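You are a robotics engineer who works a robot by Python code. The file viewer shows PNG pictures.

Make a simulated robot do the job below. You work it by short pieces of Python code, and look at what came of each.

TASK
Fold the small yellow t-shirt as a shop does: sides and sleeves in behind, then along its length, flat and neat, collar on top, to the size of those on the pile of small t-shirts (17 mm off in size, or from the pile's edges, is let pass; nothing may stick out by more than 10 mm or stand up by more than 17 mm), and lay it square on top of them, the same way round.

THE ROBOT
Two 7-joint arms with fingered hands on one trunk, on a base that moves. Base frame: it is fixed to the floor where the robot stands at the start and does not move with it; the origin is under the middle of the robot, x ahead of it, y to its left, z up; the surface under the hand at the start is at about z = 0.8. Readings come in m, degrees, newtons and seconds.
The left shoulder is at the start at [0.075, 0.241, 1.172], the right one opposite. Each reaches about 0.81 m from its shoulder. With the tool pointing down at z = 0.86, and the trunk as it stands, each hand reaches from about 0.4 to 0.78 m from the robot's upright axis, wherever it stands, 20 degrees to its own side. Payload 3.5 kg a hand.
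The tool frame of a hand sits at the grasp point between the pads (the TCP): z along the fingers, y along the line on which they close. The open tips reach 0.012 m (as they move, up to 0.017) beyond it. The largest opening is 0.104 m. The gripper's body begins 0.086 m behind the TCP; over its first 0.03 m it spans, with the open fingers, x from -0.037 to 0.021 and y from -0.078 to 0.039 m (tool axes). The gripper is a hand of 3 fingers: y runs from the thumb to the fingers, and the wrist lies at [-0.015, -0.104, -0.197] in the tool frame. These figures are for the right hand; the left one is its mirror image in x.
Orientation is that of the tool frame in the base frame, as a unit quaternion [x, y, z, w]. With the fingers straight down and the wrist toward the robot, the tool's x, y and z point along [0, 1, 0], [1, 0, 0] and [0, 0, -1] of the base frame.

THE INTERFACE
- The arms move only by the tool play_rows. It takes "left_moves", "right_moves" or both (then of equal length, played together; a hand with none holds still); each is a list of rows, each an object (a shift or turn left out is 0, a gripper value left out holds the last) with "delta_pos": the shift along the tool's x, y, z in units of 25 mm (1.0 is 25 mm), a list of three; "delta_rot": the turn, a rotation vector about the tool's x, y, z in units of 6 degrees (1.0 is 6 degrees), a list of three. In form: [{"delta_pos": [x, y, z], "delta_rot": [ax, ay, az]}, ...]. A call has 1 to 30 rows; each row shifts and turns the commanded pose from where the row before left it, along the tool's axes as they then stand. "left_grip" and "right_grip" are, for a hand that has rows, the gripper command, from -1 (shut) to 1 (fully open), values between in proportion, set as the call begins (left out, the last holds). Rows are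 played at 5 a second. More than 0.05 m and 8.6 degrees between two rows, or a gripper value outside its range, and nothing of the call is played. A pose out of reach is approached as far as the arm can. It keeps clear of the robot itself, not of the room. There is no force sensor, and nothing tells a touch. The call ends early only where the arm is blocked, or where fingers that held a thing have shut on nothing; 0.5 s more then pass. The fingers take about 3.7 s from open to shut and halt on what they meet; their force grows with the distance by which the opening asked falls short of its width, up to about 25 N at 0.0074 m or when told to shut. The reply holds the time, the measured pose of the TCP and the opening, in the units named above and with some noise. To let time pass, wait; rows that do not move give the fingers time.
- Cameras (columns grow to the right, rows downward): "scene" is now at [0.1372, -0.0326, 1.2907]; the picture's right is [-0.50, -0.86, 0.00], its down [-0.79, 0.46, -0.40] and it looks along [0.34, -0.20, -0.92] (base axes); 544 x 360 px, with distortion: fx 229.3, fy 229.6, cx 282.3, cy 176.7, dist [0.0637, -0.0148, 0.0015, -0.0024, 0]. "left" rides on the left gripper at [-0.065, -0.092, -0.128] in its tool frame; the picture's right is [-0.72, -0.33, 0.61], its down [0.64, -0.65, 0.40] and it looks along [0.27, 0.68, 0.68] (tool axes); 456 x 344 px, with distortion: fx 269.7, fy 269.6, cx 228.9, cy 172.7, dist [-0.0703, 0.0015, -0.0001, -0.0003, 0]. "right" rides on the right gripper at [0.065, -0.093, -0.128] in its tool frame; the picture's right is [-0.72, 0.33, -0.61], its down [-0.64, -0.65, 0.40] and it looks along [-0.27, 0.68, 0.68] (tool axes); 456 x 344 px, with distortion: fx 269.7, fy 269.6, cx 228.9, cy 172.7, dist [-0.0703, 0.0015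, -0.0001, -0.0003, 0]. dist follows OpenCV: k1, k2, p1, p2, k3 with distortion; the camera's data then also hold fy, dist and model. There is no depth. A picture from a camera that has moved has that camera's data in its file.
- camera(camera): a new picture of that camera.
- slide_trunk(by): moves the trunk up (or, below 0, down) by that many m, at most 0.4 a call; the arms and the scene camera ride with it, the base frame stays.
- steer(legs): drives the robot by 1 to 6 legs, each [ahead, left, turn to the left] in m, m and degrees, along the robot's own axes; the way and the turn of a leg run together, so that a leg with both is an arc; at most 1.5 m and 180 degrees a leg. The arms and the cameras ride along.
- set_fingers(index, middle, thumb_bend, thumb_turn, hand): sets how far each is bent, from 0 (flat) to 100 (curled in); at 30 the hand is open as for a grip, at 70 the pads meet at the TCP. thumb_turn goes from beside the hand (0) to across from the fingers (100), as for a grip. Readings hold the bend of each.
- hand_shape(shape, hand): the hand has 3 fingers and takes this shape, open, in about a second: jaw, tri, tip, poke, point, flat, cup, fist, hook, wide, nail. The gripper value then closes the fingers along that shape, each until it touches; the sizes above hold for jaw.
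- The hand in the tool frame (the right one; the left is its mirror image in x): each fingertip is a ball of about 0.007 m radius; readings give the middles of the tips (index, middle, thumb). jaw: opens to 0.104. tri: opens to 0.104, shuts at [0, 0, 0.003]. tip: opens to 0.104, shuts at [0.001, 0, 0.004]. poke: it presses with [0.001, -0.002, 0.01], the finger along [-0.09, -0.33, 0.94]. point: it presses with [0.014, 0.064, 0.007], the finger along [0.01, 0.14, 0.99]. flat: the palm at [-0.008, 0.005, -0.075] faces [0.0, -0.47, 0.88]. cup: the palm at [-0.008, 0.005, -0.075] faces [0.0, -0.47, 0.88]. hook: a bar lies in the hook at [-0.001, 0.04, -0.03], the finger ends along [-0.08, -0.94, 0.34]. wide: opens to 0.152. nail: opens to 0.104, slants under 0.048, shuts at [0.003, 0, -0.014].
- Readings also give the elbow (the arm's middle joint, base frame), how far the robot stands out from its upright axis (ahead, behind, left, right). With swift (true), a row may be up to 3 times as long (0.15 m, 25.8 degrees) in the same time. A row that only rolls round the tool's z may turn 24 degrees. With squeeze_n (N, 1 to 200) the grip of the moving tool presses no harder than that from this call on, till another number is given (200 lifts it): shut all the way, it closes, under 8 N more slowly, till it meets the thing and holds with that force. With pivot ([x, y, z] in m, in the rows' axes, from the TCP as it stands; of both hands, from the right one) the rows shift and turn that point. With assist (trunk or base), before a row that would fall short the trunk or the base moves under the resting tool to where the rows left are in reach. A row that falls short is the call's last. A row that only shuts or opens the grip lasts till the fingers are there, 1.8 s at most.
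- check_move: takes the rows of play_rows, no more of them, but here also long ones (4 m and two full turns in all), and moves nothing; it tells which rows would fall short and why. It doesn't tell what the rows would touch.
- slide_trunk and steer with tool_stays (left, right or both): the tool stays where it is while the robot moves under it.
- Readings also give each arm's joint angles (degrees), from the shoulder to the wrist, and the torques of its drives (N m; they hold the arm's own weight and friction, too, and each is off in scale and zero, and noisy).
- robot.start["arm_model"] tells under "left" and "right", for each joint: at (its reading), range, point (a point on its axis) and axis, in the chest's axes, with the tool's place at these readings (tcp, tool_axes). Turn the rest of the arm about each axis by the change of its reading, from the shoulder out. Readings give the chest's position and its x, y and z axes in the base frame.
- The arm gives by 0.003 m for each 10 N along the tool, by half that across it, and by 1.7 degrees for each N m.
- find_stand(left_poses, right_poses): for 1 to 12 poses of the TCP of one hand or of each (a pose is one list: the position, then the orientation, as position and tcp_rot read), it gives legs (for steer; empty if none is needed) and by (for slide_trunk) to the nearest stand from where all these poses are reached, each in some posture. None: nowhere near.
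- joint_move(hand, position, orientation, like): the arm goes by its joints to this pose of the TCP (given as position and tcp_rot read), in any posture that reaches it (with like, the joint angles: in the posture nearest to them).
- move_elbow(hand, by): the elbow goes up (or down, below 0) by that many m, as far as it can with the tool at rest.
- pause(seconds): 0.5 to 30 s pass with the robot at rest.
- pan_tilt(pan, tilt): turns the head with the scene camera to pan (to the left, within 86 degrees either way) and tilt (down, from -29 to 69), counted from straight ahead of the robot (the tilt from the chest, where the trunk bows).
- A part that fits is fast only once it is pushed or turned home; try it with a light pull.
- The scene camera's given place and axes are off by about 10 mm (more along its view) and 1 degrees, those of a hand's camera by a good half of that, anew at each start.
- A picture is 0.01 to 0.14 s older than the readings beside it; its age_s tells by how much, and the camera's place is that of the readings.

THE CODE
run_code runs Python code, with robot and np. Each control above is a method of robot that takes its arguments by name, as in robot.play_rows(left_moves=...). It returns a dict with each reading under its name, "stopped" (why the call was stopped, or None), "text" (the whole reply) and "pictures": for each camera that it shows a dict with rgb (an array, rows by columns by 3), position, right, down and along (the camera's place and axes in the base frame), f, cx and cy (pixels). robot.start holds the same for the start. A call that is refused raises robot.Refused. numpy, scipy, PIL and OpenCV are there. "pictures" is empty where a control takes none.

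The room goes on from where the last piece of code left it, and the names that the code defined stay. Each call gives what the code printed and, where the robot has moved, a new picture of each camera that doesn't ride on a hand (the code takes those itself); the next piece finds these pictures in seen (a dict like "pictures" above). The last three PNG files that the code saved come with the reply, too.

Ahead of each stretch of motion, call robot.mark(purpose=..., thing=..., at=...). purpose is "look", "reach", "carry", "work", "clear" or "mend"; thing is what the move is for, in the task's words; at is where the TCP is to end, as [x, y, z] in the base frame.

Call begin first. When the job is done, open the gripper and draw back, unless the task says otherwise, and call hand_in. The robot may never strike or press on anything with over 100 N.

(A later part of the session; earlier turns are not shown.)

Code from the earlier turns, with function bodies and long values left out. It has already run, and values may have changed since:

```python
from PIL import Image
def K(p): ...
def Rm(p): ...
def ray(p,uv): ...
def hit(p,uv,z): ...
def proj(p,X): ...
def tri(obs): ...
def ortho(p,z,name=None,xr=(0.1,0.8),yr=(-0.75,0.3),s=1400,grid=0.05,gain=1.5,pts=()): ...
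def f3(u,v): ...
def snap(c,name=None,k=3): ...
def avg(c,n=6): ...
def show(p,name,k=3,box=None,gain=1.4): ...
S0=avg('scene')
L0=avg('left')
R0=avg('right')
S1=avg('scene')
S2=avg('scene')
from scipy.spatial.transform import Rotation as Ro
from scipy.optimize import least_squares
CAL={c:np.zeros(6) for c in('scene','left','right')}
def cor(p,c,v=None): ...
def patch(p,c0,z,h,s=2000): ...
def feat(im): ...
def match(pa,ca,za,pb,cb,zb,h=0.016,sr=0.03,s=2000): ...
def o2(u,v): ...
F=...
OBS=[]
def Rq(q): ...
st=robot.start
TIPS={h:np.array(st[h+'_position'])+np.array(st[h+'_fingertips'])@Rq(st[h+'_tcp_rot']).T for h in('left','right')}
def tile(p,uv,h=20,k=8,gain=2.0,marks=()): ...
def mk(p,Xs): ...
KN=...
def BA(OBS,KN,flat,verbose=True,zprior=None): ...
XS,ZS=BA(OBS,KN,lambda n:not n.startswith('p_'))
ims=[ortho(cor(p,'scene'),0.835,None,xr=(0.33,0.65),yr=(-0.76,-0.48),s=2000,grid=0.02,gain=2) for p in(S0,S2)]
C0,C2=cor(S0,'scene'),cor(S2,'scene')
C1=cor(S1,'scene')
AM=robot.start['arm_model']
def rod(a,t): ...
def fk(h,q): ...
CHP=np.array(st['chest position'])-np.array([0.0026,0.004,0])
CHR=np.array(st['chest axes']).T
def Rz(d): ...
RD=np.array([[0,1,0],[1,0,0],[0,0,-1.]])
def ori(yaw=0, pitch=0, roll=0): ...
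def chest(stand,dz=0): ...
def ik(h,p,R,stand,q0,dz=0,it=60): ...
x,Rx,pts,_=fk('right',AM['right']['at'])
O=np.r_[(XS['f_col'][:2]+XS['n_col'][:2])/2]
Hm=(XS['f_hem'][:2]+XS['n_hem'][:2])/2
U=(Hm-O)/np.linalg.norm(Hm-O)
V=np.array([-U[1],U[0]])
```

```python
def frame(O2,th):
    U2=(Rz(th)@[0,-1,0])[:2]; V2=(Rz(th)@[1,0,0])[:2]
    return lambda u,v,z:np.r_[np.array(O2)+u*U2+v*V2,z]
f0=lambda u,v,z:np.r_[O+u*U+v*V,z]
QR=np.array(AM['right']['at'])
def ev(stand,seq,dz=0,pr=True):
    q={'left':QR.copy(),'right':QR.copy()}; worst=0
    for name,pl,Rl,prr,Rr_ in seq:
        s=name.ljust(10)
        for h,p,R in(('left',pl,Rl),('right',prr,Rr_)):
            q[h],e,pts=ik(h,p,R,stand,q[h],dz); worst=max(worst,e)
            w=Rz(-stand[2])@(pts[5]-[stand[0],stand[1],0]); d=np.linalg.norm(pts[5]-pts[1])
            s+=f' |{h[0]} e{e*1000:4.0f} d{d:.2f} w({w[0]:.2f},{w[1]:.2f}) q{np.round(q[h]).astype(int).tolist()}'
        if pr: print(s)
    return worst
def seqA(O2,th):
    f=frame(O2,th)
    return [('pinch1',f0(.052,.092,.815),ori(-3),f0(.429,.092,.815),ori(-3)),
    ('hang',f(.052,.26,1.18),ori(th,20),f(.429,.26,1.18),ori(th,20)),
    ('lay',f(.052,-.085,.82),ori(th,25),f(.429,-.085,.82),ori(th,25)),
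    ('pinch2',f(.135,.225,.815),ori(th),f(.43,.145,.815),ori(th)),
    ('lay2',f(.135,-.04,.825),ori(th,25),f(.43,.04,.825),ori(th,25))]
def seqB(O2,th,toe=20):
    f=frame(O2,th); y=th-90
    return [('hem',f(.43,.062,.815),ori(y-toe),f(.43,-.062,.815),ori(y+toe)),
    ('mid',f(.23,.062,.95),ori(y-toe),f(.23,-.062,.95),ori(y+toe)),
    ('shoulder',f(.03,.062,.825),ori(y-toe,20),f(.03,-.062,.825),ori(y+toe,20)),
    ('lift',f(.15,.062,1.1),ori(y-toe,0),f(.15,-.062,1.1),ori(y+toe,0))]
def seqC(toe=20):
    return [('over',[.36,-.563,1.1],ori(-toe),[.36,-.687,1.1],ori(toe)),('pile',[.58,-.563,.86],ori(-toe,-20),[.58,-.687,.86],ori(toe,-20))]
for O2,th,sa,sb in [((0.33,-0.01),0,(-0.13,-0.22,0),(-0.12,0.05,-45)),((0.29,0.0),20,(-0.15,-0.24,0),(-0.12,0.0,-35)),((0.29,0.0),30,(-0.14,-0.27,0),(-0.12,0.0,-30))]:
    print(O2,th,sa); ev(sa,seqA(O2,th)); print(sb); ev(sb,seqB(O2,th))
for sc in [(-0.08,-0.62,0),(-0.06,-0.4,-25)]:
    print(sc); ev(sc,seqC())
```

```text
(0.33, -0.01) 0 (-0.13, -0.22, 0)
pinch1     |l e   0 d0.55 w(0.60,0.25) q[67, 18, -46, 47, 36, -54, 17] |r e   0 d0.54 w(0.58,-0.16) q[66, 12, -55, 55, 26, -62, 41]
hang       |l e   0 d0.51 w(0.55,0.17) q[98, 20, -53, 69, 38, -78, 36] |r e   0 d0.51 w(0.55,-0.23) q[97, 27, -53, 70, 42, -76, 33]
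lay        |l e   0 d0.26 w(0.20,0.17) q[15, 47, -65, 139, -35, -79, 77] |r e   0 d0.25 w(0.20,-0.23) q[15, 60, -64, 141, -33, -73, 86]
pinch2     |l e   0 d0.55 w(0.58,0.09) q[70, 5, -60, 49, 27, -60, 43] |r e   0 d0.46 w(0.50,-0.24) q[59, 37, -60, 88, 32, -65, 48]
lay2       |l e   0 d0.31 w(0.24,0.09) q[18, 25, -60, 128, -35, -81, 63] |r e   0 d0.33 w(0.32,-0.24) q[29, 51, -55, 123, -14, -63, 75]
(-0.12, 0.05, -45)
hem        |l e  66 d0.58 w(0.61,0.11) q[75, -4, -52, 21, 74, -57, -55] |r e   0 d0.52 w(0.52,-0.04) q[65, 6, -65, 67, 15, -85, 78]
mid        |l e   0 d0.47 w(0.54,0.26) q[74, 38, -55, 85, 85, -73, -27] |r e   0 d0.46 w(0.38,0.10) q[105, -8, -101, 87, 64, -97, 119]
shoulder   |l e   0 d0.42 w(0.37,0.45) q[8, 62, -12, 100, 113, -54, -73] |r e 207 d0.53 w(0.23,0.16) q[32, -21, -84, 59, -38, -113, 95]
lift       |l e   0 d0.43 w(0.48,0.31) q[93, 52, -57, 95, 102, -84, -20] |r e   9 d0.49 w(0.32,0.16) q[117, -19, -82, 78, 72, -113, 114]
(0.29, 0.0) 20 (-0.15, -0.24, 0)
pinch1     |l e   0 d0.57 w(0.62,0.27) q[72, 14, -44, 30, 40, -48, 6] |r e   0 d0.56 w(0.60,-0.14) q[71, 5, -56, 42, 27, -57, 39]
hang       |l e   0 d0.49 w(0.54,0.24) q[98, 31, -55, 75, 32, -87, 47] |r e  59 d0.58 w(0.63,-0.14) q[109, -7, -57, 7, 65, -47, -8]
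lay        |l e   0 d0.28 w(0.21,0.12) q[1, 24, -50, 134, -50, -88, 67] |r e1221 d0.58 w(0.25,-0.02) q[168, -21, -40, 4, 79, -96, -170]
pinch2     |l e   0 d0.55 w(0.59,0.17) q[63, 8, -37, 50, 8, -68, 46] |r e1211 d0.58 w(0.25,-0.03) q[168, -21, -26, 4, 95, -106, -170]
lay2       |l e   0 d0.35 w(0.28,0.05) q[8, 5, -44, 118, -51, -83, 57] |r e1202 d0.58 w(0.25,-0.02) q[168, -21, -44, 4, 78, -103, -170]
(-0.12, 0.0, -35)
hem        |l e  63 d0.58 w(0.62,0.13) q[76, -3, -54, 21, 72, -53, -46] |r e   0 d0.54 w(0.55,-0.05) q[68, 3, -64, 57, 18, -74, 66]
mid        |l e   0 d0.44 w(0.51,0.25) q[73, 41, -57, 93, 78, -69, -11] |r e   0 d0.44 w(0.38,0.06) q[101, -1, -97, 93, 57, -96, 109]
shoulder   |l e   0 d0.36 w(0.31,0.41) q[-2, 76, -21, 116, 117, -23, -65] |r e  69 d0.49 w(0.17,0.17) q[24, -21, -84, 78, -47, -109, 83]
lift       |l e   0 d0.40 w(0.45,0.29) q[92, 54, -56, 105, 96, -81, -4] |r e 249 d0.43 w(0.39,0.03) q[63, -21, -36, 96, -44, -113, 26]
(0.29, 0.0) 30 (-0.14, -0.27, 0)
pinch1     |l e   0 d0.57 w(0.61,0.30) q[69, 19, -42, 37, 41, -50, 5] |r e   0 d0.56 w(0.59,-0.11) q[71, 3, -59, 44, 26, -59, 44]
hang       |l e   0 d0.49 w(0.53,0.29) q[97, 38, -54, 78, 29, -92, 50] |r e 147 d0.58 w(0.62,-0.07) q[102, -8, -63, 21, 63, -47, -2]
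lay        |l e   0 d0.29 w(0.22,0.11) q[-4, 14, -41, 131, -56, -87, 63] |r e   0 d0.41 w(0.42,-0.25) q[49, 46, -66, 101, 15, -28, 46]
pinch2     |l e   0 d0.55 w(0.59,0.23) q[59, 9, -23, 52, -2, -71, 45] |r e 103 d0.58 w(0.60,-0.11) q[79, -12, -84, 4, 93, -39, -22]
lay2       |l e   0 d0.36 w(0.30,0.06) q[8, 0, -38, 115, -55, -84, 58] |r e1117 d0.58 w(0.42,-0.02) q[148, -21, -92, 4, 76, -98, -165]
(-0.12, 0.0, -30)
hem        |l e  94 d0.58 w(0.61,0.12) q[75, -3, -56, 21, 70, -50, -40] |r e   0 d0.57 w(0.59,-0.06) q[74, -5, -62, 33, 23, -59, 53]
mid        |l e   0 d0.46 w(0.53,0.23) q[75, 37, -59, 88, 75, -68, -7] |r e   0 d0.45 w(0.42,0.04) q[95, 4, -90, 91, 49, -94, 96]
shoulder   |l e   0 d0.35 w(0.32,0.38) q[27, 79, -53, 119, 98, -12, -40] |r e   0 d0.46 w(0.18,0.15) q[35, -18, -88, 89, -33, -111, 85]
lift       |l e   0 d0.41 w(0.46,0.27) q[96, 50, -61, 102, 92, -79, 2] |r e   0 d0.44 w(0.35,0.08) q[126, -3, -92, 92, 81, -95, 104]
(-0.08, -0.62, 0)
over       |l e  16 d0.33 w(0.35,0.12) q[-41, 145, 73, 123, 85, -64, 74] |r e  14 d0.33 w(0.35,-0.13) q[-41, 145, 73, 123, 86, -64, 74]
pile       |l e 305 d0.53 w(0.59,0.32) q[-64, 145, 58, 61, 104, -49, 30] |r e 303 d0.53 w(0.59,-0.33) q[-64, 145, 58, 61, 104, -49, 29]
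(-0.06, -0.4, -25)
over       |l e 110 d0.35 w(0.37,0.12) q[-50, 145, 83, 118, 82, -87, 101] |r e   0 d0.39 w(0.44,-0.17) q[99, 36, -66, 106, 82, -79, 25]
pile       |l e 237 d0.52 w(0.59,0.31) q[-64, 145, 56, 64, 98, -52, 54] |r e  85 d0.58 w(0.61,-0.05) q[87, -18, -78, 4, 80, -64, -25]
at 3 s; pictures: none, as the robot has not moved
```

```python
def brief(r):
    print('t',r['t'],'stopped',r['stopped'],'base',r['robot x, y, heading'],'chest',r['chest position'])
    for h in('left','right'):
        print(' ',h,r[h+'_position'],r[h+'_tcp_rot'],'w',r[h+'_gripper_width'],'q',r[h+'_joint angles'],'elb',r[h+'_elbow'])
        print('     tips',r[h+'_fingertips'],'bend',r[h+'_bend'],'tq',r[h+'_joint torques'])
robot.mark(purpose='reach',thing='small yellow t-shirt',at=[0.577,0.011,0.815])
r=robot.steer(legs=[[-0.125,-0.225,0]],tool_stays='both'); brief(r)
r=robot.pan_tilt(pan=-5,tilt=50)
S3=avg('scene'); L3=avg('left'); R3=avg('right')
ortho(cor(S3,'scene'),ZS,'o.png',xr=(0.05,0.85),yr=(-0.8,0.3),s=1200,pts=[XS[k] for k in F])
```

```text
t 4.1 stopped None base [-0.0088, -0.0135, 0.2] chest [0.0482, -0.0133, 1.1749]
  left [0.521, 0.0055, 1.1134] [0.707, 0.707, 0.0, 0.0] w 0.1037 q [110.1, 16.2, -77.2, 96.8, 65.9, -97.5, 76.3] elb [0.359, 0.284, 1.236]
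     tips [[-0.006, 0.0573, 0.0041], [0.0111, 0.0591, 0.0042], [0.0003, -0.0589, 0.0018]] bend [30.0, 30.0, 30.0, 97.0] tq [7.93, -1.2, 8.71, -1.47, -0.57, 0.28, 0.2]
  right [0.4136, -0.3873, 1.0552] [0.706, 0.708, -0.001, 0.001] w 0.1037 q [20.0, 81.0, 12.3, 130.8, 74.8, -85.0, 38.3] elb [0.103, -0.552, 1.137]
     tips [[0.0062, 0.0576, 0.0028], [-0.011, 0.0588, 0.0041], [-0.0002, -0.0581, 0.0019]] bend [30.0, 30.0, 30.0, 97.0] tq [5.46, 9.25, 4.93, -0.64, -0.35, 0.52, -0.05]
at 5 s; pictures: scene, o.png
```

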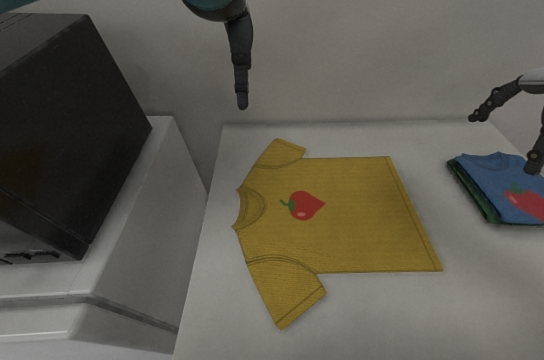

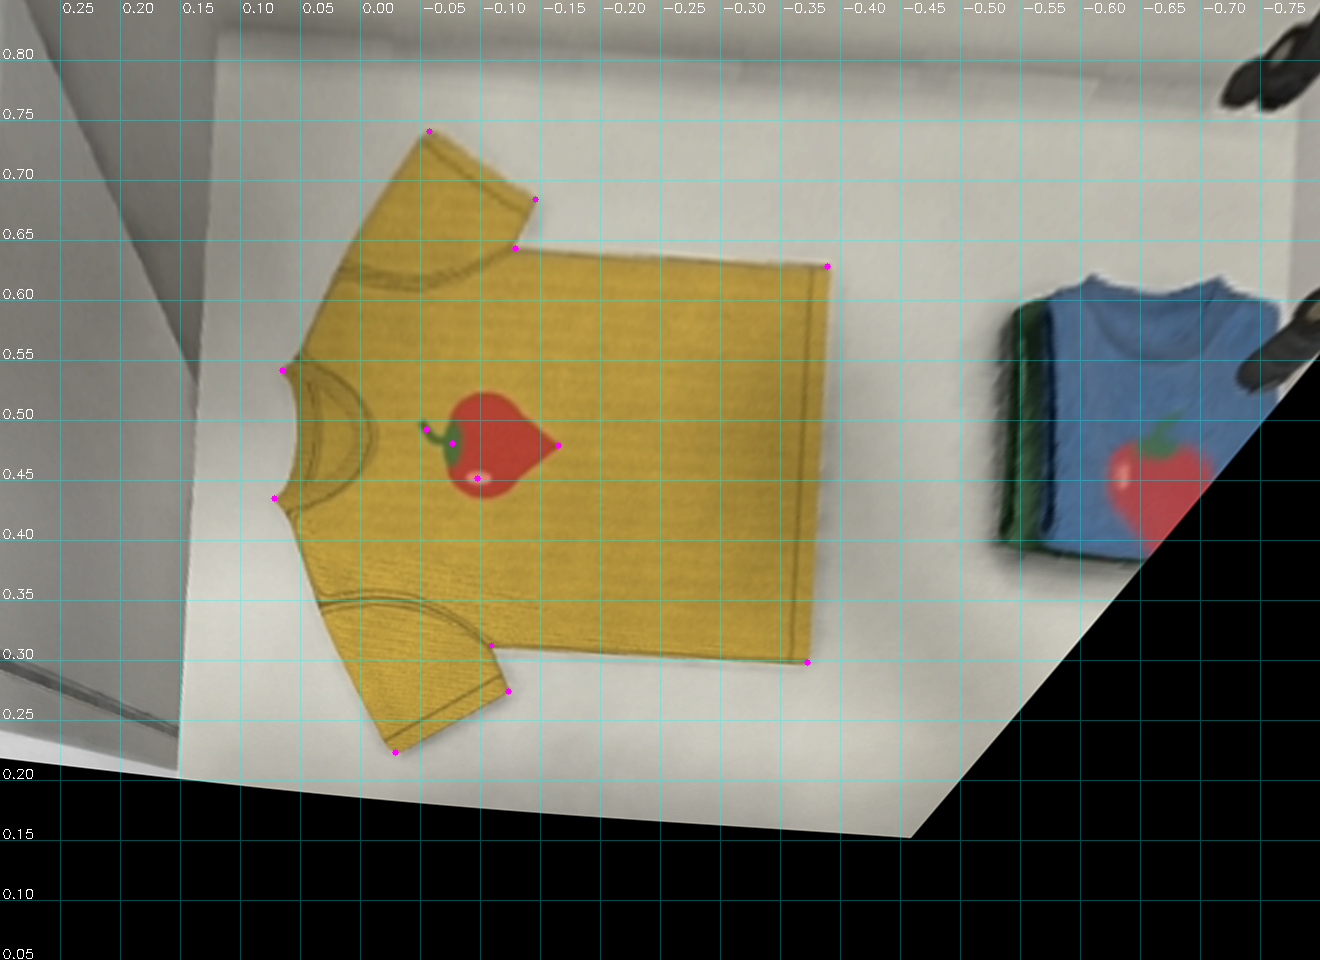

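```python
r=robot.steer(legs=[[-0.115,-0.207,-0.2]]); print(r['text'])
S4=avg('scene'); L4=avg('left'); R4=avg('right')
ortho(cor(S4,'scene'),ZS,'o.png',xr=(0.05,0.85),yr=(-0.8,0.3),s=1200,pts=[XS[k] for k in F])
```

```text
t: 7.3
left_position: [0.401, -0.2068, 1.1137]
left_tcp_rot: [0.712, 0.702, 0.0, 0.0]
left_gripper_width: 0.1037
left_shape: jaw
left_bend: [30.0, 30.0, 30.0, 97.0]
left_fingertips: [[-0.006, 0.0573, 0.0041], [0.0111, 0.0591, 0.0042], [0.0003, -0.0589, 0.0018]]
left_joint angles: [110.1, 16.2, -77.2, 96.8, 66.0, -97.5, 76.4]
left_joint torques: [7.44, -0.87, 8.57, -1.59, -0.58, 0.3, 0.19]
left_elbow: [0.243, 0.074, 1.236]
right_position: [0.2883, -0.5981, 1.0552]
right_tcp_rot: [0.711, 0.703, -0.001, 0.001]
right_gripper_width: 0.1037
right_shape: jaw
right_bend: [30.0, 30.0, 30.0, 97.0]
right_fingertips: [[0.0062, 0.0576, 0.0028], [-0.011, 0.0588, 0.0041], [-0.0002, -0.0581, 0.0019]]
right_joint angles: [20.0, 81.0, 12.3, 130.8, 74.8, -85.0, 38.3]
right_joint torques: [5.77, 8.99, 4.45, -0.83, -0.39, 0.56, -0.02]
right_elbow: [-0.024, -0.759, 1.137]
trunk travel left (down, up): [-0.269, 0.485]
robot x, y, heading: [-0.1272, -0.2204, -1.0]
stands out: [0.6, 0.24, 0.36, 0.61]
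chest position: [-0.0719, -0.219, 1.175]
chest axes: [[0.9881, -0.0141, -0.1533], [0.0143, 0.9999, 0.0004], [0.1533, -0.0026, 0.9882]]
head pan, tilt: [-5.1, 50.0]
at 7 s; pictures: scene, o.png
```

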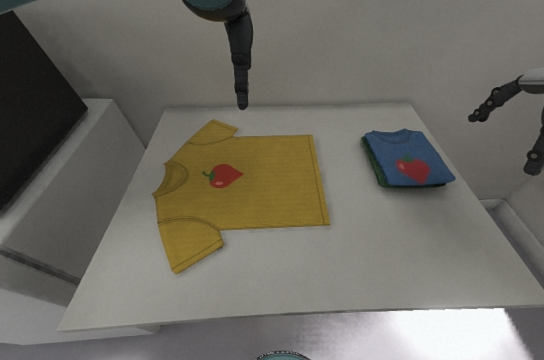

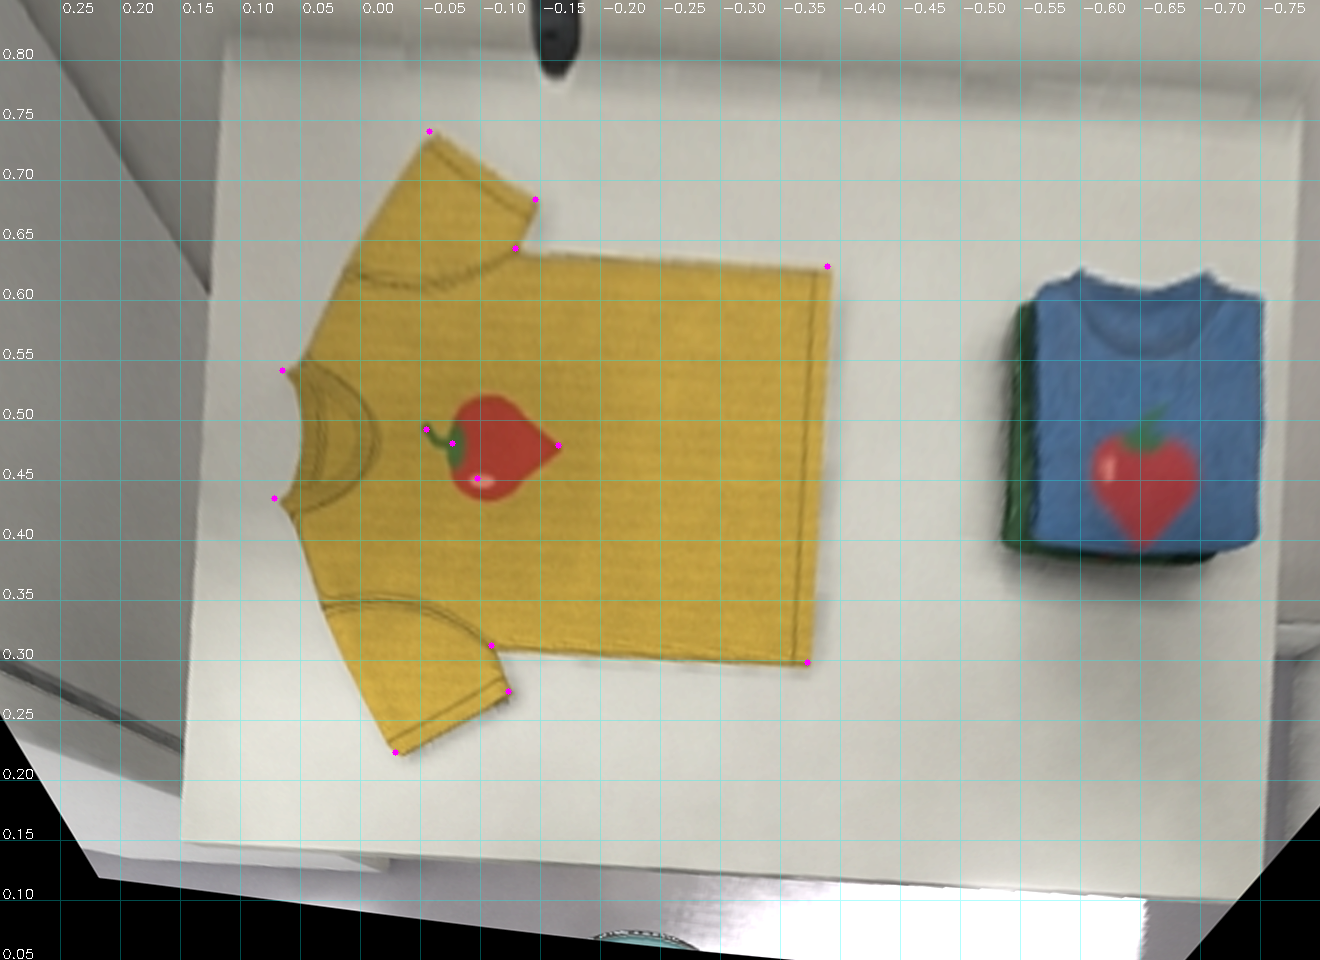

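```python
from scipy.spatial.transform import Slerp
from scipy.interpolate import CubicSpline, PchipInterpolator
CMD={}
def sync(r,hands=('left','right')):
    for h in hands: CMD[h]=(np.array(r[h+'_position'],float),Rq(r[h+'_tcp_rot']))
LAST=robot.camera(camera='scene'); 
if 'left_position' not in LAST: LAST=r
sync(LAST)
def torows(h,poses,start=None):
    p,R=CMD[h] if start is None else start; rows=[]
    for p2,R2 in poses:
        rows.append({'delta_pos':(R.T@(np.array(p2)-p)/0.025).tolist(),'delta_rot':(np.degrees(Ro.from_matrix(R.T@R2).as_rotvec())/6).tolist()}); p,R=np.array(p2,float),R2
    return rows
def path(h,wps,n,ease=True,start=None):
    # smooth path from the commanded pose through waypoints [(p,R),...]
    W=[CMD[h] if start is None else start]+[(np.array(p,float),R) for p,R in wps]
    d=[max(np.linalg.norm(b[0]-a[0]),0.25*Ro.from_matrix(a[1].T@b[1]).magnitude(),1e-5) for a,b in zip(W,W[1:])]
    s=np.r_[0,np.cumsum(d)]/sum(d); t=np.arange(1,n+1)/n
    if ease: t=0.45*t+0.55*(0.5-0.5*np.cos(np.pi*t))
    t=t.clip(0,1); s[-1]=1
    Pp=PchipInterpolator(s,np.array([w[0] for w in W]))(t); Rr_=Slerp(s,Ro.from_matrix([w[1] for w in W]))(t).as_matrix()
    return list(zip(Pp,Rr_))
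def G(w): return float(np.clip(2*w/0.104-1,-1,1))
def chk(left=None,right=None):
    kw={}
    if left: kw['left_moves']=torows('left',left)
    if right: kw['right_moves']=torows('right',right)
    r=robot.check_move(**kw); print(r['text']); return r
def play(left=None,right=None,gl=None,gr=None,quiet=False,**k):
    global LAST
    kw=dict(k)
    if left: kw['left_moves']=torows('left',left)
    if right: kw['right_moves']=torows('right',right)
    if gl is not None: kw['left_grip']=gl
    if gr is not None: kw['right_grip']=gr
    r=robot.play_rows(**kw); LAST=r
    for h,ps in(('left',left),('right',right)):
        if ps:
            CMD[h]=(np.array(ps[-1][0],float),ps[-1][1])
            e=np.array(r[h+'_position'])-CMD[h][0]; a=np.degrees(Ro.from_matrix(Rq(r[h+'_tcp_rot'])@CMD[h][1].T).as_rotvec())
            print(h,'pos',r[h+'_position'],'err mm',np.round(e*1000,1),'deg',np.round(a,1),'w',r[h+'_gripper_width'])
    if r['stopped']: print('STOPPED',r['stopped'])
    extra=[l for l in r['text'].split('\n') if not l.startswith(('t:','left_','right_','trunk travel','robot x','stands out','chest','head pan'))]
    if extra: print('NOTE',extra)
    if not quiet: brief(r)
    return r
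O=O+np.array([-0.002,-0.003])
pl=f0(.052,.092,0.88); pr=f0(.428,.092,0.88)
lp=path('left',[(pl+[-0.04,-0.05,0.08],ori(-3)),(pl,ori(-3))],12); rp=path('right',[(pr+[-0.06,-0.05,0.06],ori(-3)),(pr,ori(-3))],12)
print(pl,pr)
chk(lp+[(f0(.052,.092,0.812),ori(-3)),([0.62,-0.04,1.15],ori(0,35)),([0.45,-0.04,1.0],ori(0,25)),([0.28,-0.04,0.825],ori(0,20))],rp+[(f0(.428,.092,0.812),ori(-3)),([0.62,-0.416,1.15],ori(0,35)),([0.45,-0.416,1.0],ori(0,25)),([0.28,-0.416,0.825],ori(0,20))]);
```

```text
[0.5751572  0.00788344 0.88      ] [ 0.55401434 -0.36752164  0.88      ]
every row is in reach
left fingertips at the last pose, as now bent (base frame): [[0.336, -0.046, 0.842], [0.337, -0.029, 0.841], [0.226, -0.04, 0.803]]
right fingertips at the last pose, as now bent (base frame): [[0.336, -0.41, 0.842], [0.338, -0.427, 0.841], [0.226, -0.415, 0.803]]
at 7 s; pictures: scene
```

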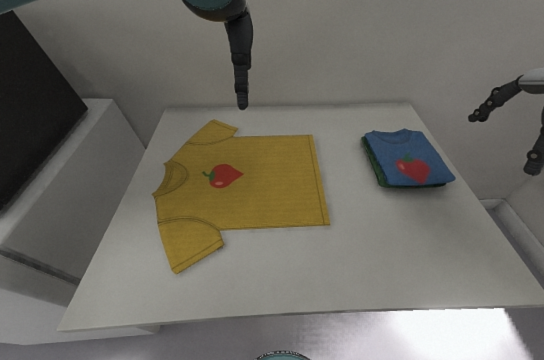

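```python
robot.mark(purpose='reach',thing='small yellow t-shirt (shoulder and hem, on the far fold line)',at=[0.575,0.008,0.812])
r=play(lp,rp,gl=G(0.042),gr=G(0.042))
S5=avg('scene'); L5=avg('left'); R5=avg('right')
show(L5,'l.png',2);show(R5,'r.png',2)
```

```text
left pos [0.5753, 0.0074, 0.88] err mm [ 0.1 -0.5 -0. ] deg [ 0.1  0.1 -0.1] w 0.042
right pos [0.5543, -0.3682, 0.8799] err mm [ 0.3 -0.7 -0.1] deg [-0.1 -0.1  0.2] w 0.042
NOTE ["left joints allow a turn about the tool's z of: [40.0, -60.0]", "right joints allow a turn about the tool's z of: [50.0, -60.0]"]
t 10.2 stopped None base [-0.1275, -0.2208, -1.0] chest [-0.0716, -0.2193, 1.1741]
  left [0.5753, 0.0074, 0.88] [0.726, 0.688, 0.0, -0.001] w 0.042 q [85.1, 30.6, -82.8, 61.1, 58.9, -52.7, 35.8] elb [0.221, 0.146, 1.109]
     tips [[-0.0065, 0.0282, 0.0045], [0.0106, 0.0276, 0.0035], [-0.0006, -0.0275, 0.0031]] bend [54.0, 54.0, 53.0, 100.0] tq [9.07, -0.29, 7.65, 0.89, -0.28, 0.66, 0.23]
  right [0.5543, -0.3682, 0.8799] [0.724, 0.69, 0.0, 0.001] w 0.042 q [68.7, 14.5, -50.4, 65.3, 26.9, -72.6, 38.8] elb [0.21, -0.518, 1.037]
     tips [[0.0046, 0.0277, 0.0047], [-0.0105, 0.0283, 0.0038], [-0.001, -0.0291, 0.0028]] bend [54.0, 54.0, 53.0, 100.0] tq [15.85, 0.06, 3.47, 3.44, -0.35, 0.65, -0.01]
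at 10 s; pictures: scene, l.png, r.png
```

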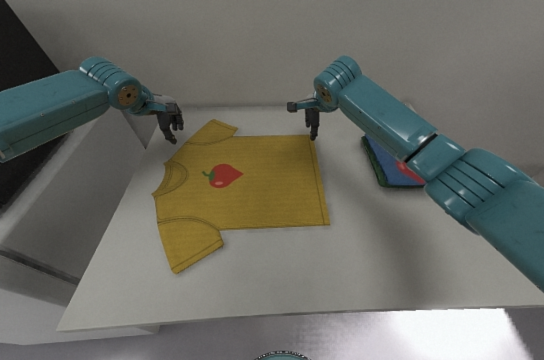

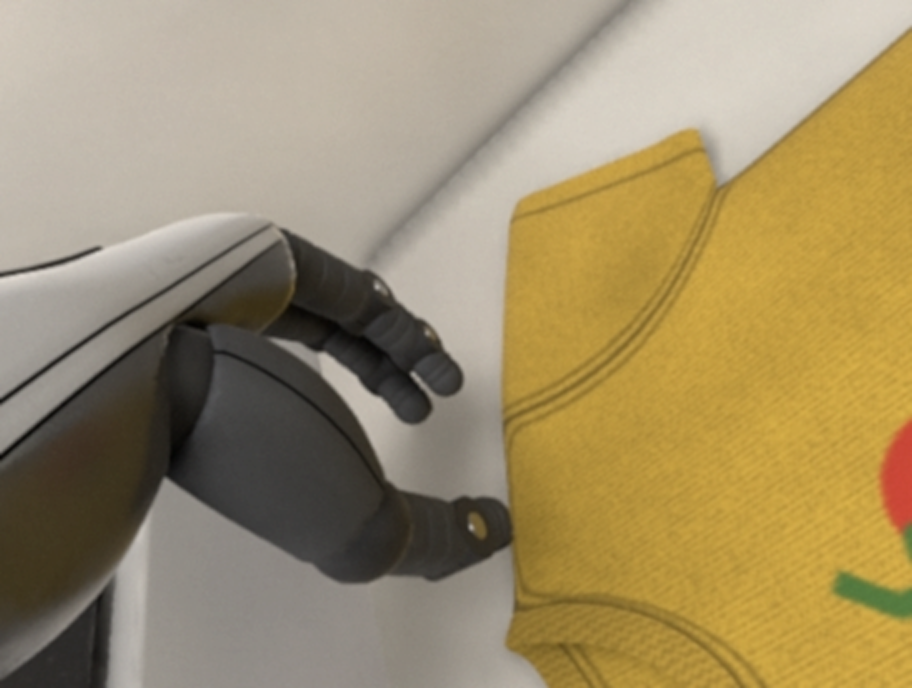

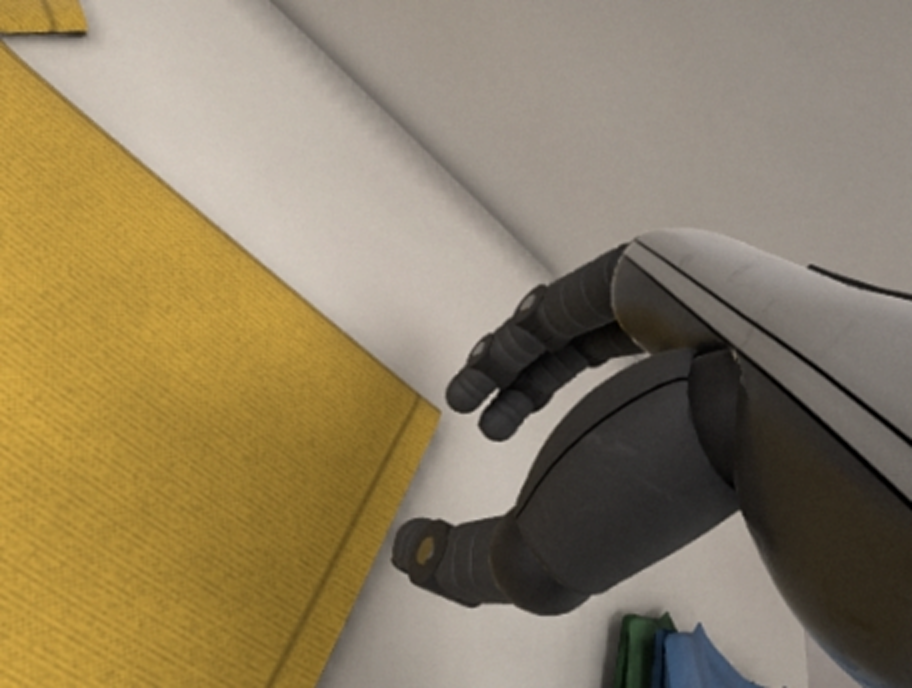

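```python
def tipsw(r,h): return np.array(r[h+'_position'])+np.array(r[h+'_fingertips'])@Rq(r[h+'_tcp_rot']).T
OB2=[(c,p,k,uv,0) for c,p,k,uv in OBS]
C2=cor(S2,'scene')
for vi,(c,p) in enumerate([('scene',S4),('left',L4),('right',R4),('left',L5),('right',R5)]):
    for k in XS:
        X=XS[k]
        uv,m=match(C2,X[:2],X[2],cor(p,c),X[:2]+[-0.002,-0.003],X[2],h=0.014,sr=0.008)
        if uv is not None and m>0.95:
            OB2.append((c,p,k,uv,1)); print(vi,k,np.round(uv,1),round(m,3),np.round((hit(cor(p,c),uv,X[2])-X)[:2]*1000,1))
KN2=KN+[('left',L5,tipsw(r,'left')[0],(221.5,188.5),1.5),('left',L5,tipsw(r,'left')[1],(206,202),1.5),('right',R5,tipsw(r,'right')[0],(232,196),1.5),('right',R5,tipsw(r,'right')[1],(248,211),1.5)]
def BA2(OBS,KN,flat,ns,zprior=None,verbose=True):
    names=sorted({o[2] for o in OBS}); cams=['scene','left','right']
    x0=[np.concatenate([CAL[c] for c in cams]),[0.803],np.zeros(3*ns)]
    for n in names:
        o=[o for o in OBS if o[2]==n][0]; x0.append(hit(cor(o[1],o[0]),o[3],0.803 if flat(n) else 0.83))
    x0=np.concatenate(x0); k0=19+3*ns
    def res(x):
        cal={c:x[6*i:6*i+6] for i,c in enumerate(cams)}; zs=x[18]; T=np.vstack([np.zeros(3),x[19:k0].reshape(-1,3)]); Xs=dict(zip(names,x[k0:].reshape(-1,3))); cache={}
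        def cp(c,p):
            if id(p) not in cache: cache[id(p)]=cor(p,c,cal[c])
            return cache[id(p)]
        Rs=[Rz(np.degrees(t[2])) for t in T]
        r=[(proj(cp(c,p),Rs[s]@Xs[n]+[T[s,0],T[s,1],0])[0]-uv)/(0.35 if c=='scene' else 0.8) for c,p,n,uv,s in OBS]
        r+=[(proj(cp(c,p),X)[0]-uv)/s for c,p,X,uv,s in KN]
        r.append(cal['scene']/np.array([.008,.008,.015,.015,.015,.015]))
        for c in cams[1:]: r.append(cal[c]/np.array([.004,.004,.008,.009,.009,.009]))
        r.append([(Xs[n][2]-zs)/0.0005 for n in names if flat(n)]); r.append(x[19:k0]/0.01)
        if zprior: r.append([(zs-zprior[0])/zprior[1]])
        return np.concatenate(r)
    s=least_squares(res,x0,loss='soft_l1',x_scale=0.01)
    sd=np.sqrt(np.diag(np.linalg.inv(s.jac.T@s.jac)))
    for i,c in enumerate(cams):
        CAL[c]=s.x[6*i:6*i+6].copy(); print(c,np.round(CAL[c][:3]*1000,1),np.round(np.degrees(CAL[c][3:]),2),'sd',np.round(sd[6*i:6*i+3]*1000,1))
    print('zs',round(s.x[18],4),round(sd[18],4),'rms',np.sqrt(np.mean(s.fun**2)),'T',s.x[19:k0])
    T=s.x[k0-3:k0]; Xs={n:Rz(np.degrees(T[2]))@X+[T[0],T[1],0] for n,X in zip(names,s.x[k0:].reshape(-1,3))}
    if verbose:
        for n in names: print(n,np.round(Xs[n],4))
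        print(np.round(s.fun[:2*len(OBS)+2*len(KN)],1))
    return Xs,s.x[18]
XS1,ZS=BA2(OB2,KN2,lambda n:not n.startswith('p_'),1)
```

```text
0 b_tip [243.5 173.6] 0.997 [-2.5 -3. ]
0 f_col [163.3 163.4] 0.994 [-3.5 -4. ]
0 f_hem [311.6 134.3] 0.999 [-3.5 -2. ]
0 f_pit [233.3 136.3] 0.991 [-3.5 -5. ]
0 fs_lo [237.9 128.1] 0.997 [-3. -3.]
0 fs_out [212.9 119.2] 0.996 [-4. -4.]
0 hl [218.7 183. ] 0.987 [-2.5 -3.5]
0 leaf [211.5 175.7] 0.997 [-3. -3.]
0 n_col [151.3 193.6] 0.996 [-3. -4.]
0 n_hem [330.1 224.7] 0.998 [-3.  -2.5]
0 n_pit [219.2 229.6] 0.996 [-2.5 -3.5]
0 ns_lo [224.4 244.8] 0.994 [-3.5 -3.5]
0 ns_out [175.6 273.7] 0.997 [-2.5 -3.5]
0 p_colL [373.6 130. ] 0.996 [-2.5 -3.5]
0 p_hl [400.9 166.1] 0.988 [-4.  -3.5]
0 p_tip [421.  181.7] 0.994 [-5. -2.]
0 stem [204.  173.1] 0.989 [-2.5 -3. ]
1 b_tip [311.1 251.8] 0.993 [-2.5 -3.5]
1 f_hem [363.7 113.3] 0.991 [-3. -2.]
1 f_pit [257.4 194.5] 0.996 [-3.5 -6.5]
1 fs_lo [255.2 178. ] 0.993 [-6.  -4.5]
1 fs_out [219.5 184.8] 0.996 [-6.5 -7.5]
1 hl [287.5 287.4] 0.991 [-2.  -4.5]
1 leaf [270.8 278.8] 0.998 [-2.5 -5. ]
2 f_hem [125.5  64.1] 0.989 [-3.  -2.5]
2 p_colL [199.8 130. ] 0.993 [-2. -3.]
2 p_tip [167.6 230.6] 0.986 [-2.  -1.5]
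3 f_pit [363.3  91.4] 0.976 [-1.5 -2.5]
3 fs_lo [347.4  62.7] 0.979 [-2. -2.]
3 fs_out [258.5 100.9] 0.987 [-3. -3.]
4 f_hem [220.  205.9] 0.972 [-1.5 -3. ]
4 fs_lo [44.6 16.4] 0.97 [-4.5 -4. ]
4 p_colL [351.2 312.9] 0.972 [-0.5 -3.5]
scene [ 5.2  2.1 12.9] [-0.58  0.04 -0.13] sd [1.1 1.  0.6]
left [ 5.6  0.  -4.4] [-0.47 -0.57 -0.24] sd [1.  0.9 1.8]
right [-0.1 -4.7 -1.4] [-0.13  0.02  1.03] sd [0.9 1.  1.9]
zs 0.8028 0.0019 rms 0.49900873532382733 T [-0.00263636 -0.00266731 -0.00098345]
b_tip [ 0.4764 -0.1685  0.8029]
f_col [0.5394 0.0618 0.8027]
f_hem [ 0.6258 -0.3927  0.8029]
f_pit [ 0.6411 -0.1334  0.8026]
fs_lo [ 0.6812 -0.1493  0.8029]
fs_out [ 0.7389 -0.0616  0.8028]
hl [ 0.4496 -0.1014  0.8028]
leaf [ 0.478  -0.08    0.8028]
n_col [0.4328 0.068  0.8028]
n_hem [ 0.2951 -0.3759  0.8029]
n_pit [ 0.3095 -0.1129  0.8028]
ns_lo [ 0.2715 -0.1272  0.8028]
ns_out [ 0.2206 -0.0329  0.8028]
p_colL [ 0.5927 -0.5811  0.8303]
p_hl [ 0.4315 -0.5955  0.8373]
p_tip [ 0.3776 -0.6238  0.8361]
stem [ 0.4894 -0.0583  0.8029]
[-0.1  0.3  0.1  0.   0.2  0.1  0.3 -0.5 -0.1  0.2  0.1  0.7  0.1  0.3
 -0.2  0.6 -0.2 -0.   0.1 -0.2  0.3 -0.6  0.3 -0.1  0.8 -0.5 -0.  -0.
 -0.7 -0.1 -0.6  0.3 -0.2  0.1 -0.9  0.   0.4  0.  -0.2  0.1 -0.2  0.1
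  0.4  0.1 -0.2 -0.4  0.4  0.7  0.1 -0.2  0.2  0.3  0.1 -0.6 -0.1  0.
  0.3 -0.3  0.2  0.5 -0.   0.2  0.4 -0.1 -0.1  0.  -0.3 -0.1 -0.2  0.3
  0.2 -0.1 -0.2 -0.2 -0.1  0.   0.1 -0.4 -0.3  0.4 -0.   0.   0.1 -0.6
  0.1 -0.3  0.7  0.7 -0.3  0.3  0.4  0.1 -0.1  0.1 -0.3  0.1  0.  -0.1
 -0.5 -0.  -0.1 -0.2  0.3  0.2 -0.3 -0.4  0.9 -0.3 -1.  -0.3  0.4  0.
 -0.  -0.6 -0.   0.1  0.4 -0.1 -0.4 -0.2  0.5  0.  -0.2  0.3 -0.2 -0.6
 -0.3  0.2  0.2  0.3  0.1 -0.3 -0.4 -1.6  0.3  0.3  0.2 -0.   0.8 -0.3
 -0.6  0.8 -0.3 -0.6 -0.8  0.1  0.   0.3 -0.2  0.5 -0.   0.   0.  -0.1
  0.4  0.4  0.   0.2  0.2  0.1 -0.2  0.1 -0.2  0.4  0.6 -0.5 -0.   0.2
 -2.2 -1.3 -0.4 -0.8 -0.5 -1.  -1.  -0.5  0.2  0.9 -0.1  0.7 -0.9 -0.6
 -0.5 -0.4  0.9  1.   1.2  1.2  0.4  0.3 -0.2 -0.2 -0.8 -1.4 -0.2 -0.2
 -0.3 -0.4  0.7 -0.6  1.1 -0.4 -0.2  0.3 -0.3  1.5 -0.2 -0.8]
at 10 s; pictures: none, as the robot has not moved
```

```python
O=(XS1['f_col'][:2]+XS1['n_col'][:2])/2; Hm=(XS1['f_hem'][:2]+XS1['n_hem'][:2])/2
U=(Hm-O)/np.linalg.norm(Hm-O); V=np.array([-U[1],U[0]])
def rd(n=5):
    rs=[robot.camera(camera='left') for i in range(n)]
    return {k:np.mean([x[k] for x in rs],0) for k in rs[0] if k.startswith(('left_','right_')) and any(t in k for t in('position','torques','fingertips','angles','width','tcp_rot','bend'))}
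def jac(h,r):
    q=np.array(r[h+'_joint angles']); x,Rx,pts,axs=fk(h,q); cR=np.array(LAST['chest axes']).T
    return cR@np.cross(axs,x-pts).T
def probe(ref=None,hands=('left','right')):
    a=rd()
    for h in hands:
        s=f"{h} z {a[h+'_position'][2]:.4f} err {np.round((a[h+'_position']-CMD[h][0])*1000,1)} w {a[h+'_gripper_width']:.4f} tipz {np.round(a[h+'_fingertips'][:,2]*1000,1)} tipy {np.round(a[h+'_fingertips'][:,1]*1000,1)}"
        if ref is not None:
            dt=a[h+'_joint torques']-ref[h+'_joint torques']; s+=f" dtq {np.round(dt,2)} Jz {np.round(jac(h,a)[2],2)}"
        print(s)
    return a
R1=ori(-3.3,1)
r=play(path('left',[(f0(.052,.092,0.819),R1)],5),path('right',[(f0(.428,.092,0.819),R1)],5),quiet=True)
ref=probe()
for z in (0.816,0.8135):
    r=play([(f0(.052,.092,z),R1)],[(f0(.428,.092,z),R1)],quiet=True); a=probe(ref)
L6=avg('left'); R6=avg('right'); show(L6,'l.png',2);show(R6,'r.png',2)
```

```text
left pos [0.5749, 0.0079, 0.8188] err mm [-0.1  0.2 -0.2] deg [-0.1  0.1  0.2] w 0.042
right pos [0.5542, -0.3678, 0.8193] err mm [ 0.7 -0.1  0.3] deg [0.  0.  0.1] w 0.042
NOTE ["left joints allow a turn about the tool's z of: [20.0, -60.0]", "right joints allow a turn about the tool's z of: [50.0, -50.0]"]
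Traceback (most recent call last):
  File "code17", line 20, in <module>
    ref=probe()
  File "code17", line 13, in probe
    s=f"{h} z {a[h+'_position'][2]:.4f} err {np.round((a[h+'_position']-CMD[h][0])*1000,1)} w {a[h+'_gripper_width']:.4f} tipz {np.round(a[h+'_fingertips'][:,2]*1000,1)} tipy {np.round(a[h+'_fingertips'][:,1]*1000,1)}"
               ~^^^^^^^^^^^^^^^
KeyError: 'left_position'
at 12 s; pictures: scene
```

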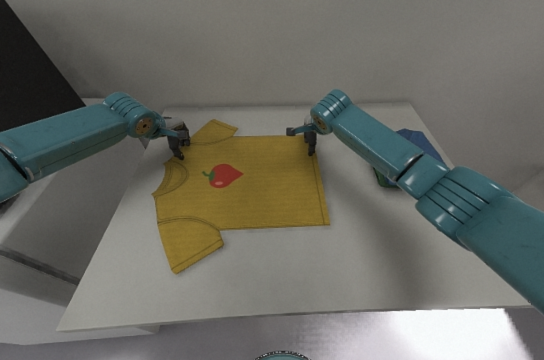

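```python
def probe(a,ref=None,hands=('left','right')):
    for h in hands:
        T=np.array(a[h+'_fingertips'])
        s=f"   {h} tipz {np.round(T[:,2]*1000,1)} tipy {np.round(T[:,1]*1000,1)} low {np.round(tipsw(a,h)[:,2]-0.007,4)}"
        if ref is not None:
            dt=np.array(a[h+'_joint torques'])-ref[h+'_joint torques']; s+=f" dtq {np.round(dt,2)} Jz {np.round(jac(h,a)[2],2)}"
        print(s)
ref=LAST; probe(ref)
for z in (0.8155,0.813):
    r=play([(f0(.052,.092,z),R1)],[(f0(.428,.092,z),R1)],quiet=True); probe(r,ref)
L6=avg('left'); R6=avg('right'); show(L6,'l.png',2);show(R6,'r.png',2)
```

```text
left tipz [4.5 3.5 3.1] tipy [ 28.2  27.6 -27.5] low [0.8077 0.8087 0.8083]
   right tipz [4.7 3.8 2.8] tipy [ 27.7  28.3 -29.1] low [0.8081 0.809  0.809 ]
left pos [0.5749, 0.0081, 0.8154] err mm [-0.1  0.4 -0.1] deg [-0.1  0.1  0.2] w 0.042
right pos [0.5544, -0.368, 0.816] err mm [ 0.9 -0.3  0.5] deg [0.  0.  0.1] w 0.042
NOTE ["left joints allow a turn about the tool's z of: [20.0, -60.0]", "right joints allow a turn about the tool's z of: [50.0, -50.0]"]
   left tipz [4.5 3.5 3.1] tipy [ 28.2  27.6 -27.5] low [0.8043 0.8053 0.8049] dtq [-0.13 -1.23 -0.08 -0.7  -0.02  0.01 -0.04] Jz [ 0.62 -0.    0.3   0.06 -0.03  0.09  0.01]
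   right tipz [4.7 3.8 2.8] tipy [ 27.7  28.3 -29.1] low [0.8048 0.8057 0.8057] dtq [-0.48 -0.57 -0.04 -0.12 -0.12  0.05  0.04] Jz [ 0.61 -0.06  0.22  0.26 -0.05  0.09  0.01]
left pos [0.5746, 0.0082, 0.8135] err mm [-0.4  0.5  0.5] deg [-0.1  0.1  0.2] w 0.042
right pos [0.5544, -0.3677, 0.814] err mm [ 0.9 -0.   1. ] deg [ 0.  -0.1  0.1] w 0.0422
NOTE ["left joints allow a turn about the tool's z of: [20.0, -60.0]", "right joints allow a turn about the tool's z of: [50.0, -50.0]"]
   left tipz [4.5 3.5 3.1] tipy [ 28.2  27.6 -27.5] low [0.8024 0.8034 0.803 ] dtq [-0.21 -0.98 -0.46 -0.63  0.1  -0.22 -0.07] Jz [ 0.62 -0.    0.29  0.06 -0.03  0.09  0.01]
   right tipz [4.7 3.8 2.8] tipy [ 27.7  28.3 -29.1] low [0.8029 0.8038 0.8036] dtq [-1.47 -0.7  -0.45 -1.03  0.12 -0.14 -0.06] Jz [ 0.61 -0.06  0.22  0.26 -0.05  0.09  0.01]
at 13 s; pictures: scene, l.png, r.png
```

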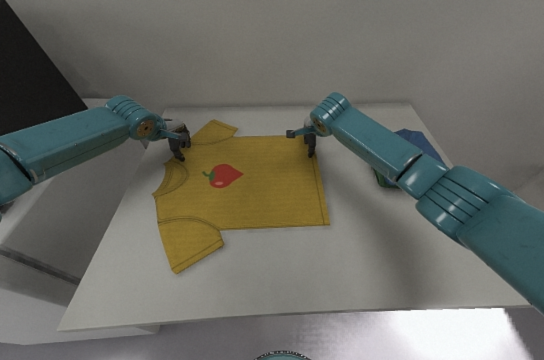

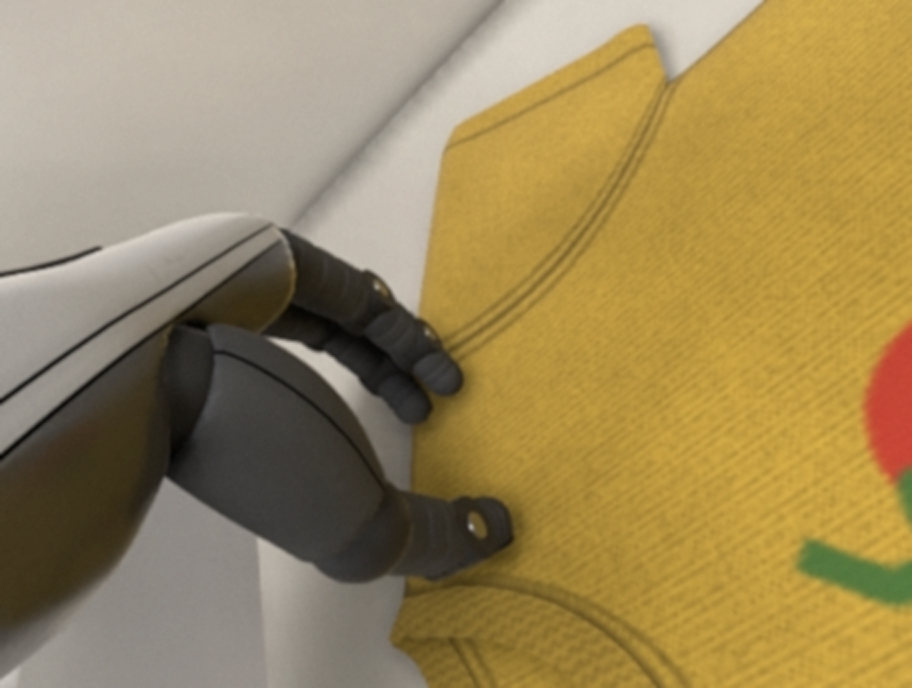

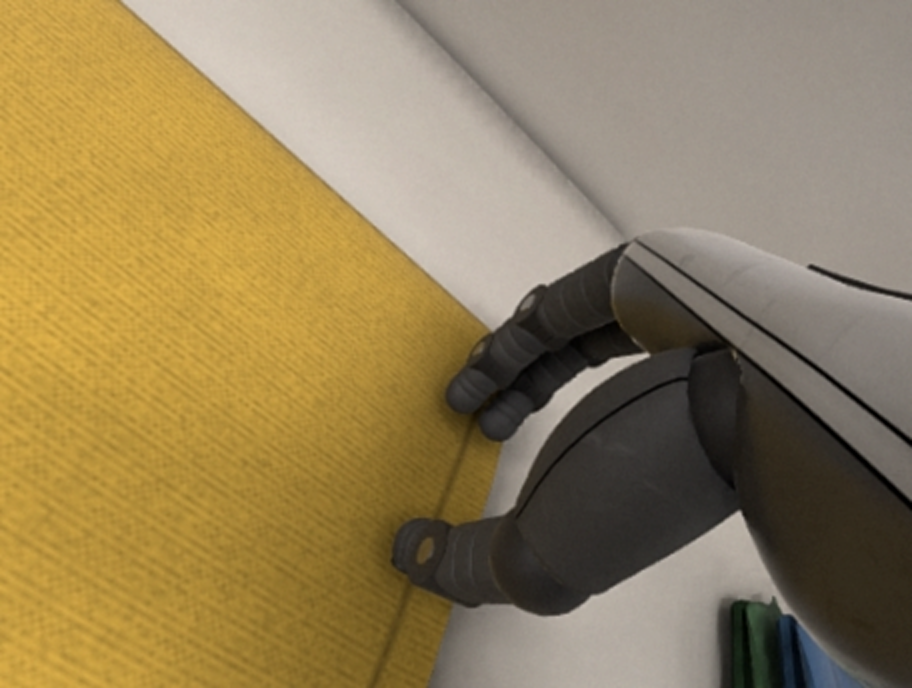

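```python
robot.mark(purpose='work',thing='small yellow t-shirt (pinch the fold line)',at=[0.575,0.008,0.812])
r=play([(f0(.052,.092,0.812),R1)]*10,[(f0(.428,.092,0.8117),R1)]*10,gl=-1,gr=-1,quiet=True); probe(r,ref)
L7=avg('left'); R7=avg('right'); show(L7,'l.png',2);show(R7,'r.png',2)
```

```text
left pos [0.5746, 0.0079, 0.8138] err mm [-0.4  0.2  1.8] deg [-0.1  0.1  0.2] w 0.0
right pos [0.5541, -0.3671, 0.8146] err mm [0.6 0.6 2.9] deg [ 0.1 -0.1  0.1] w 0.0
NOTE ["left joints allow a turn about the tool's z of: [20.0, -60.0]", "right joints allow a turn about the tool's z of: [50.0, -50.0]"]
   left tipz [3.4 4.  3.5] tipy [  2.4   2.5 -12.8] low [0.8034 0.8028 0.8031] dtq [-1.37 -0.46 -1.52 -0.66  0.06 -0.38 -0.08] Jz [ 0.62 -0.    0.29  0.06 -0.03  0.09  0.01]
   right tipz [4.7 3.  3.7] tipy [  0.7   3.  -12.9] low [0.8029 0.8046 0.8037] dtq [-3.42  0.15 -0.97 -1.53  0.08 -0.38  0.02] Jz [ 0.61 -0.06  0.22  0.26 -0.05  0.09  0.01]
at 16 s; pictures: scene, l.png, r.png
```

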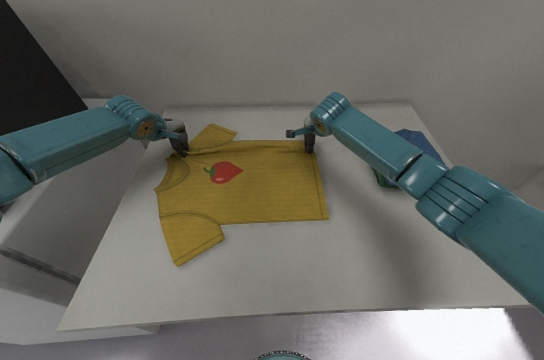

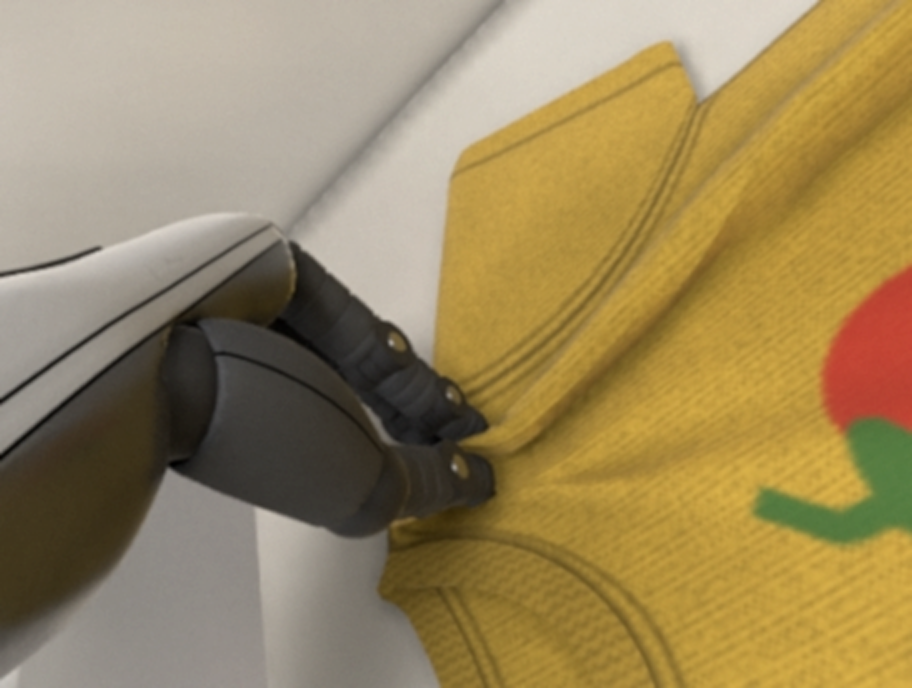

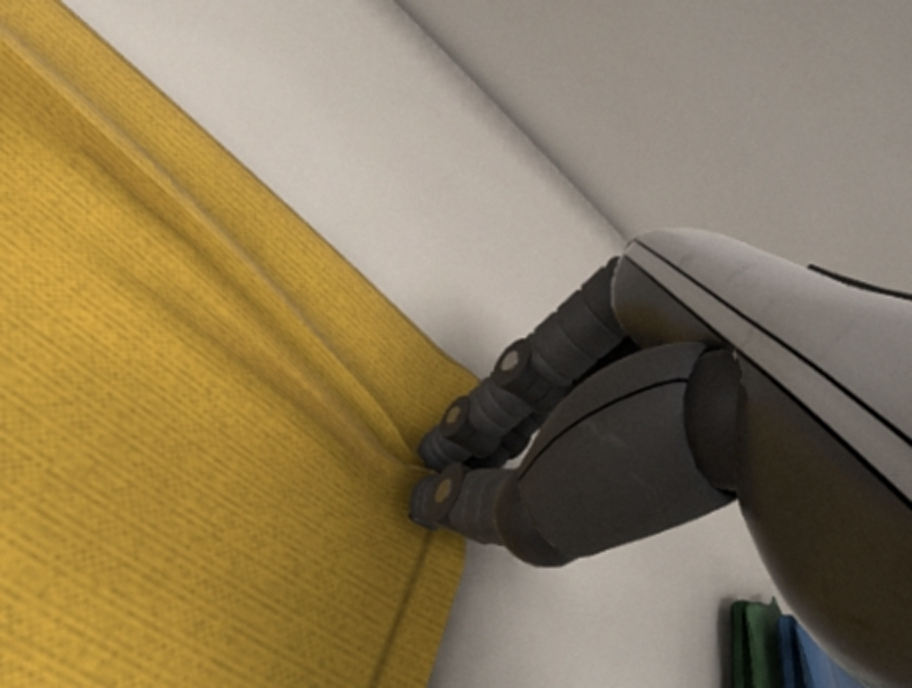

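```python
robot.mark(purpose='work',thing='small yellow t-shirt (lift by the fold line to turn it over)',at=[0.62,-0.04,1.17])
pl0=f0(.052,.092,0.812); pr0=f0(.428,.092,0.812); print(np.linalg.norm(pl0-pr0))
d=np.array([-0.002,0,0.10])
r=play(path('left',[(pl0+d,ori(-3,8))],7),path('right',[(pr0+d,ori(-3,8))],7),quiet=True); probe(r)
S8=avg('scene',3);L8=avg('left',2); R8=avg('right',2); show(S8,'s.png',3,box=(100,50,400,300)); show(L8,'l.png',2);show(R8,'r.png',2)
```

```text
0.376
left pos [0.5729, 0.008, 0.9116] err mm [-0.1  0.3 -0.4] deg [ 0.2  0.  -0.1] w 0.0
right pos [0.5524, -0.3674, 0.9124] err mm [0.9 0.3 0.4] deg [-0.2 -0.   0.2] w 0.0
NOTE ["left joints allow a turn about the tool's z of: [60.0, -80.0]", "right joints allow a turn about the tool's z of: [70.0, -80.0]"]
   left tipz [3.4 4.  3.5] tipy [  2.4   2.5 -12.8] low [0.9015 0.901  0.8994]
   right tipz [3.4 4.  3.7] tipy [  1.    2.9 -12.9] low [0.9022 0.9019 0.8999]
at 18 s; pictures: scene, s.png, l.png, r.png
```

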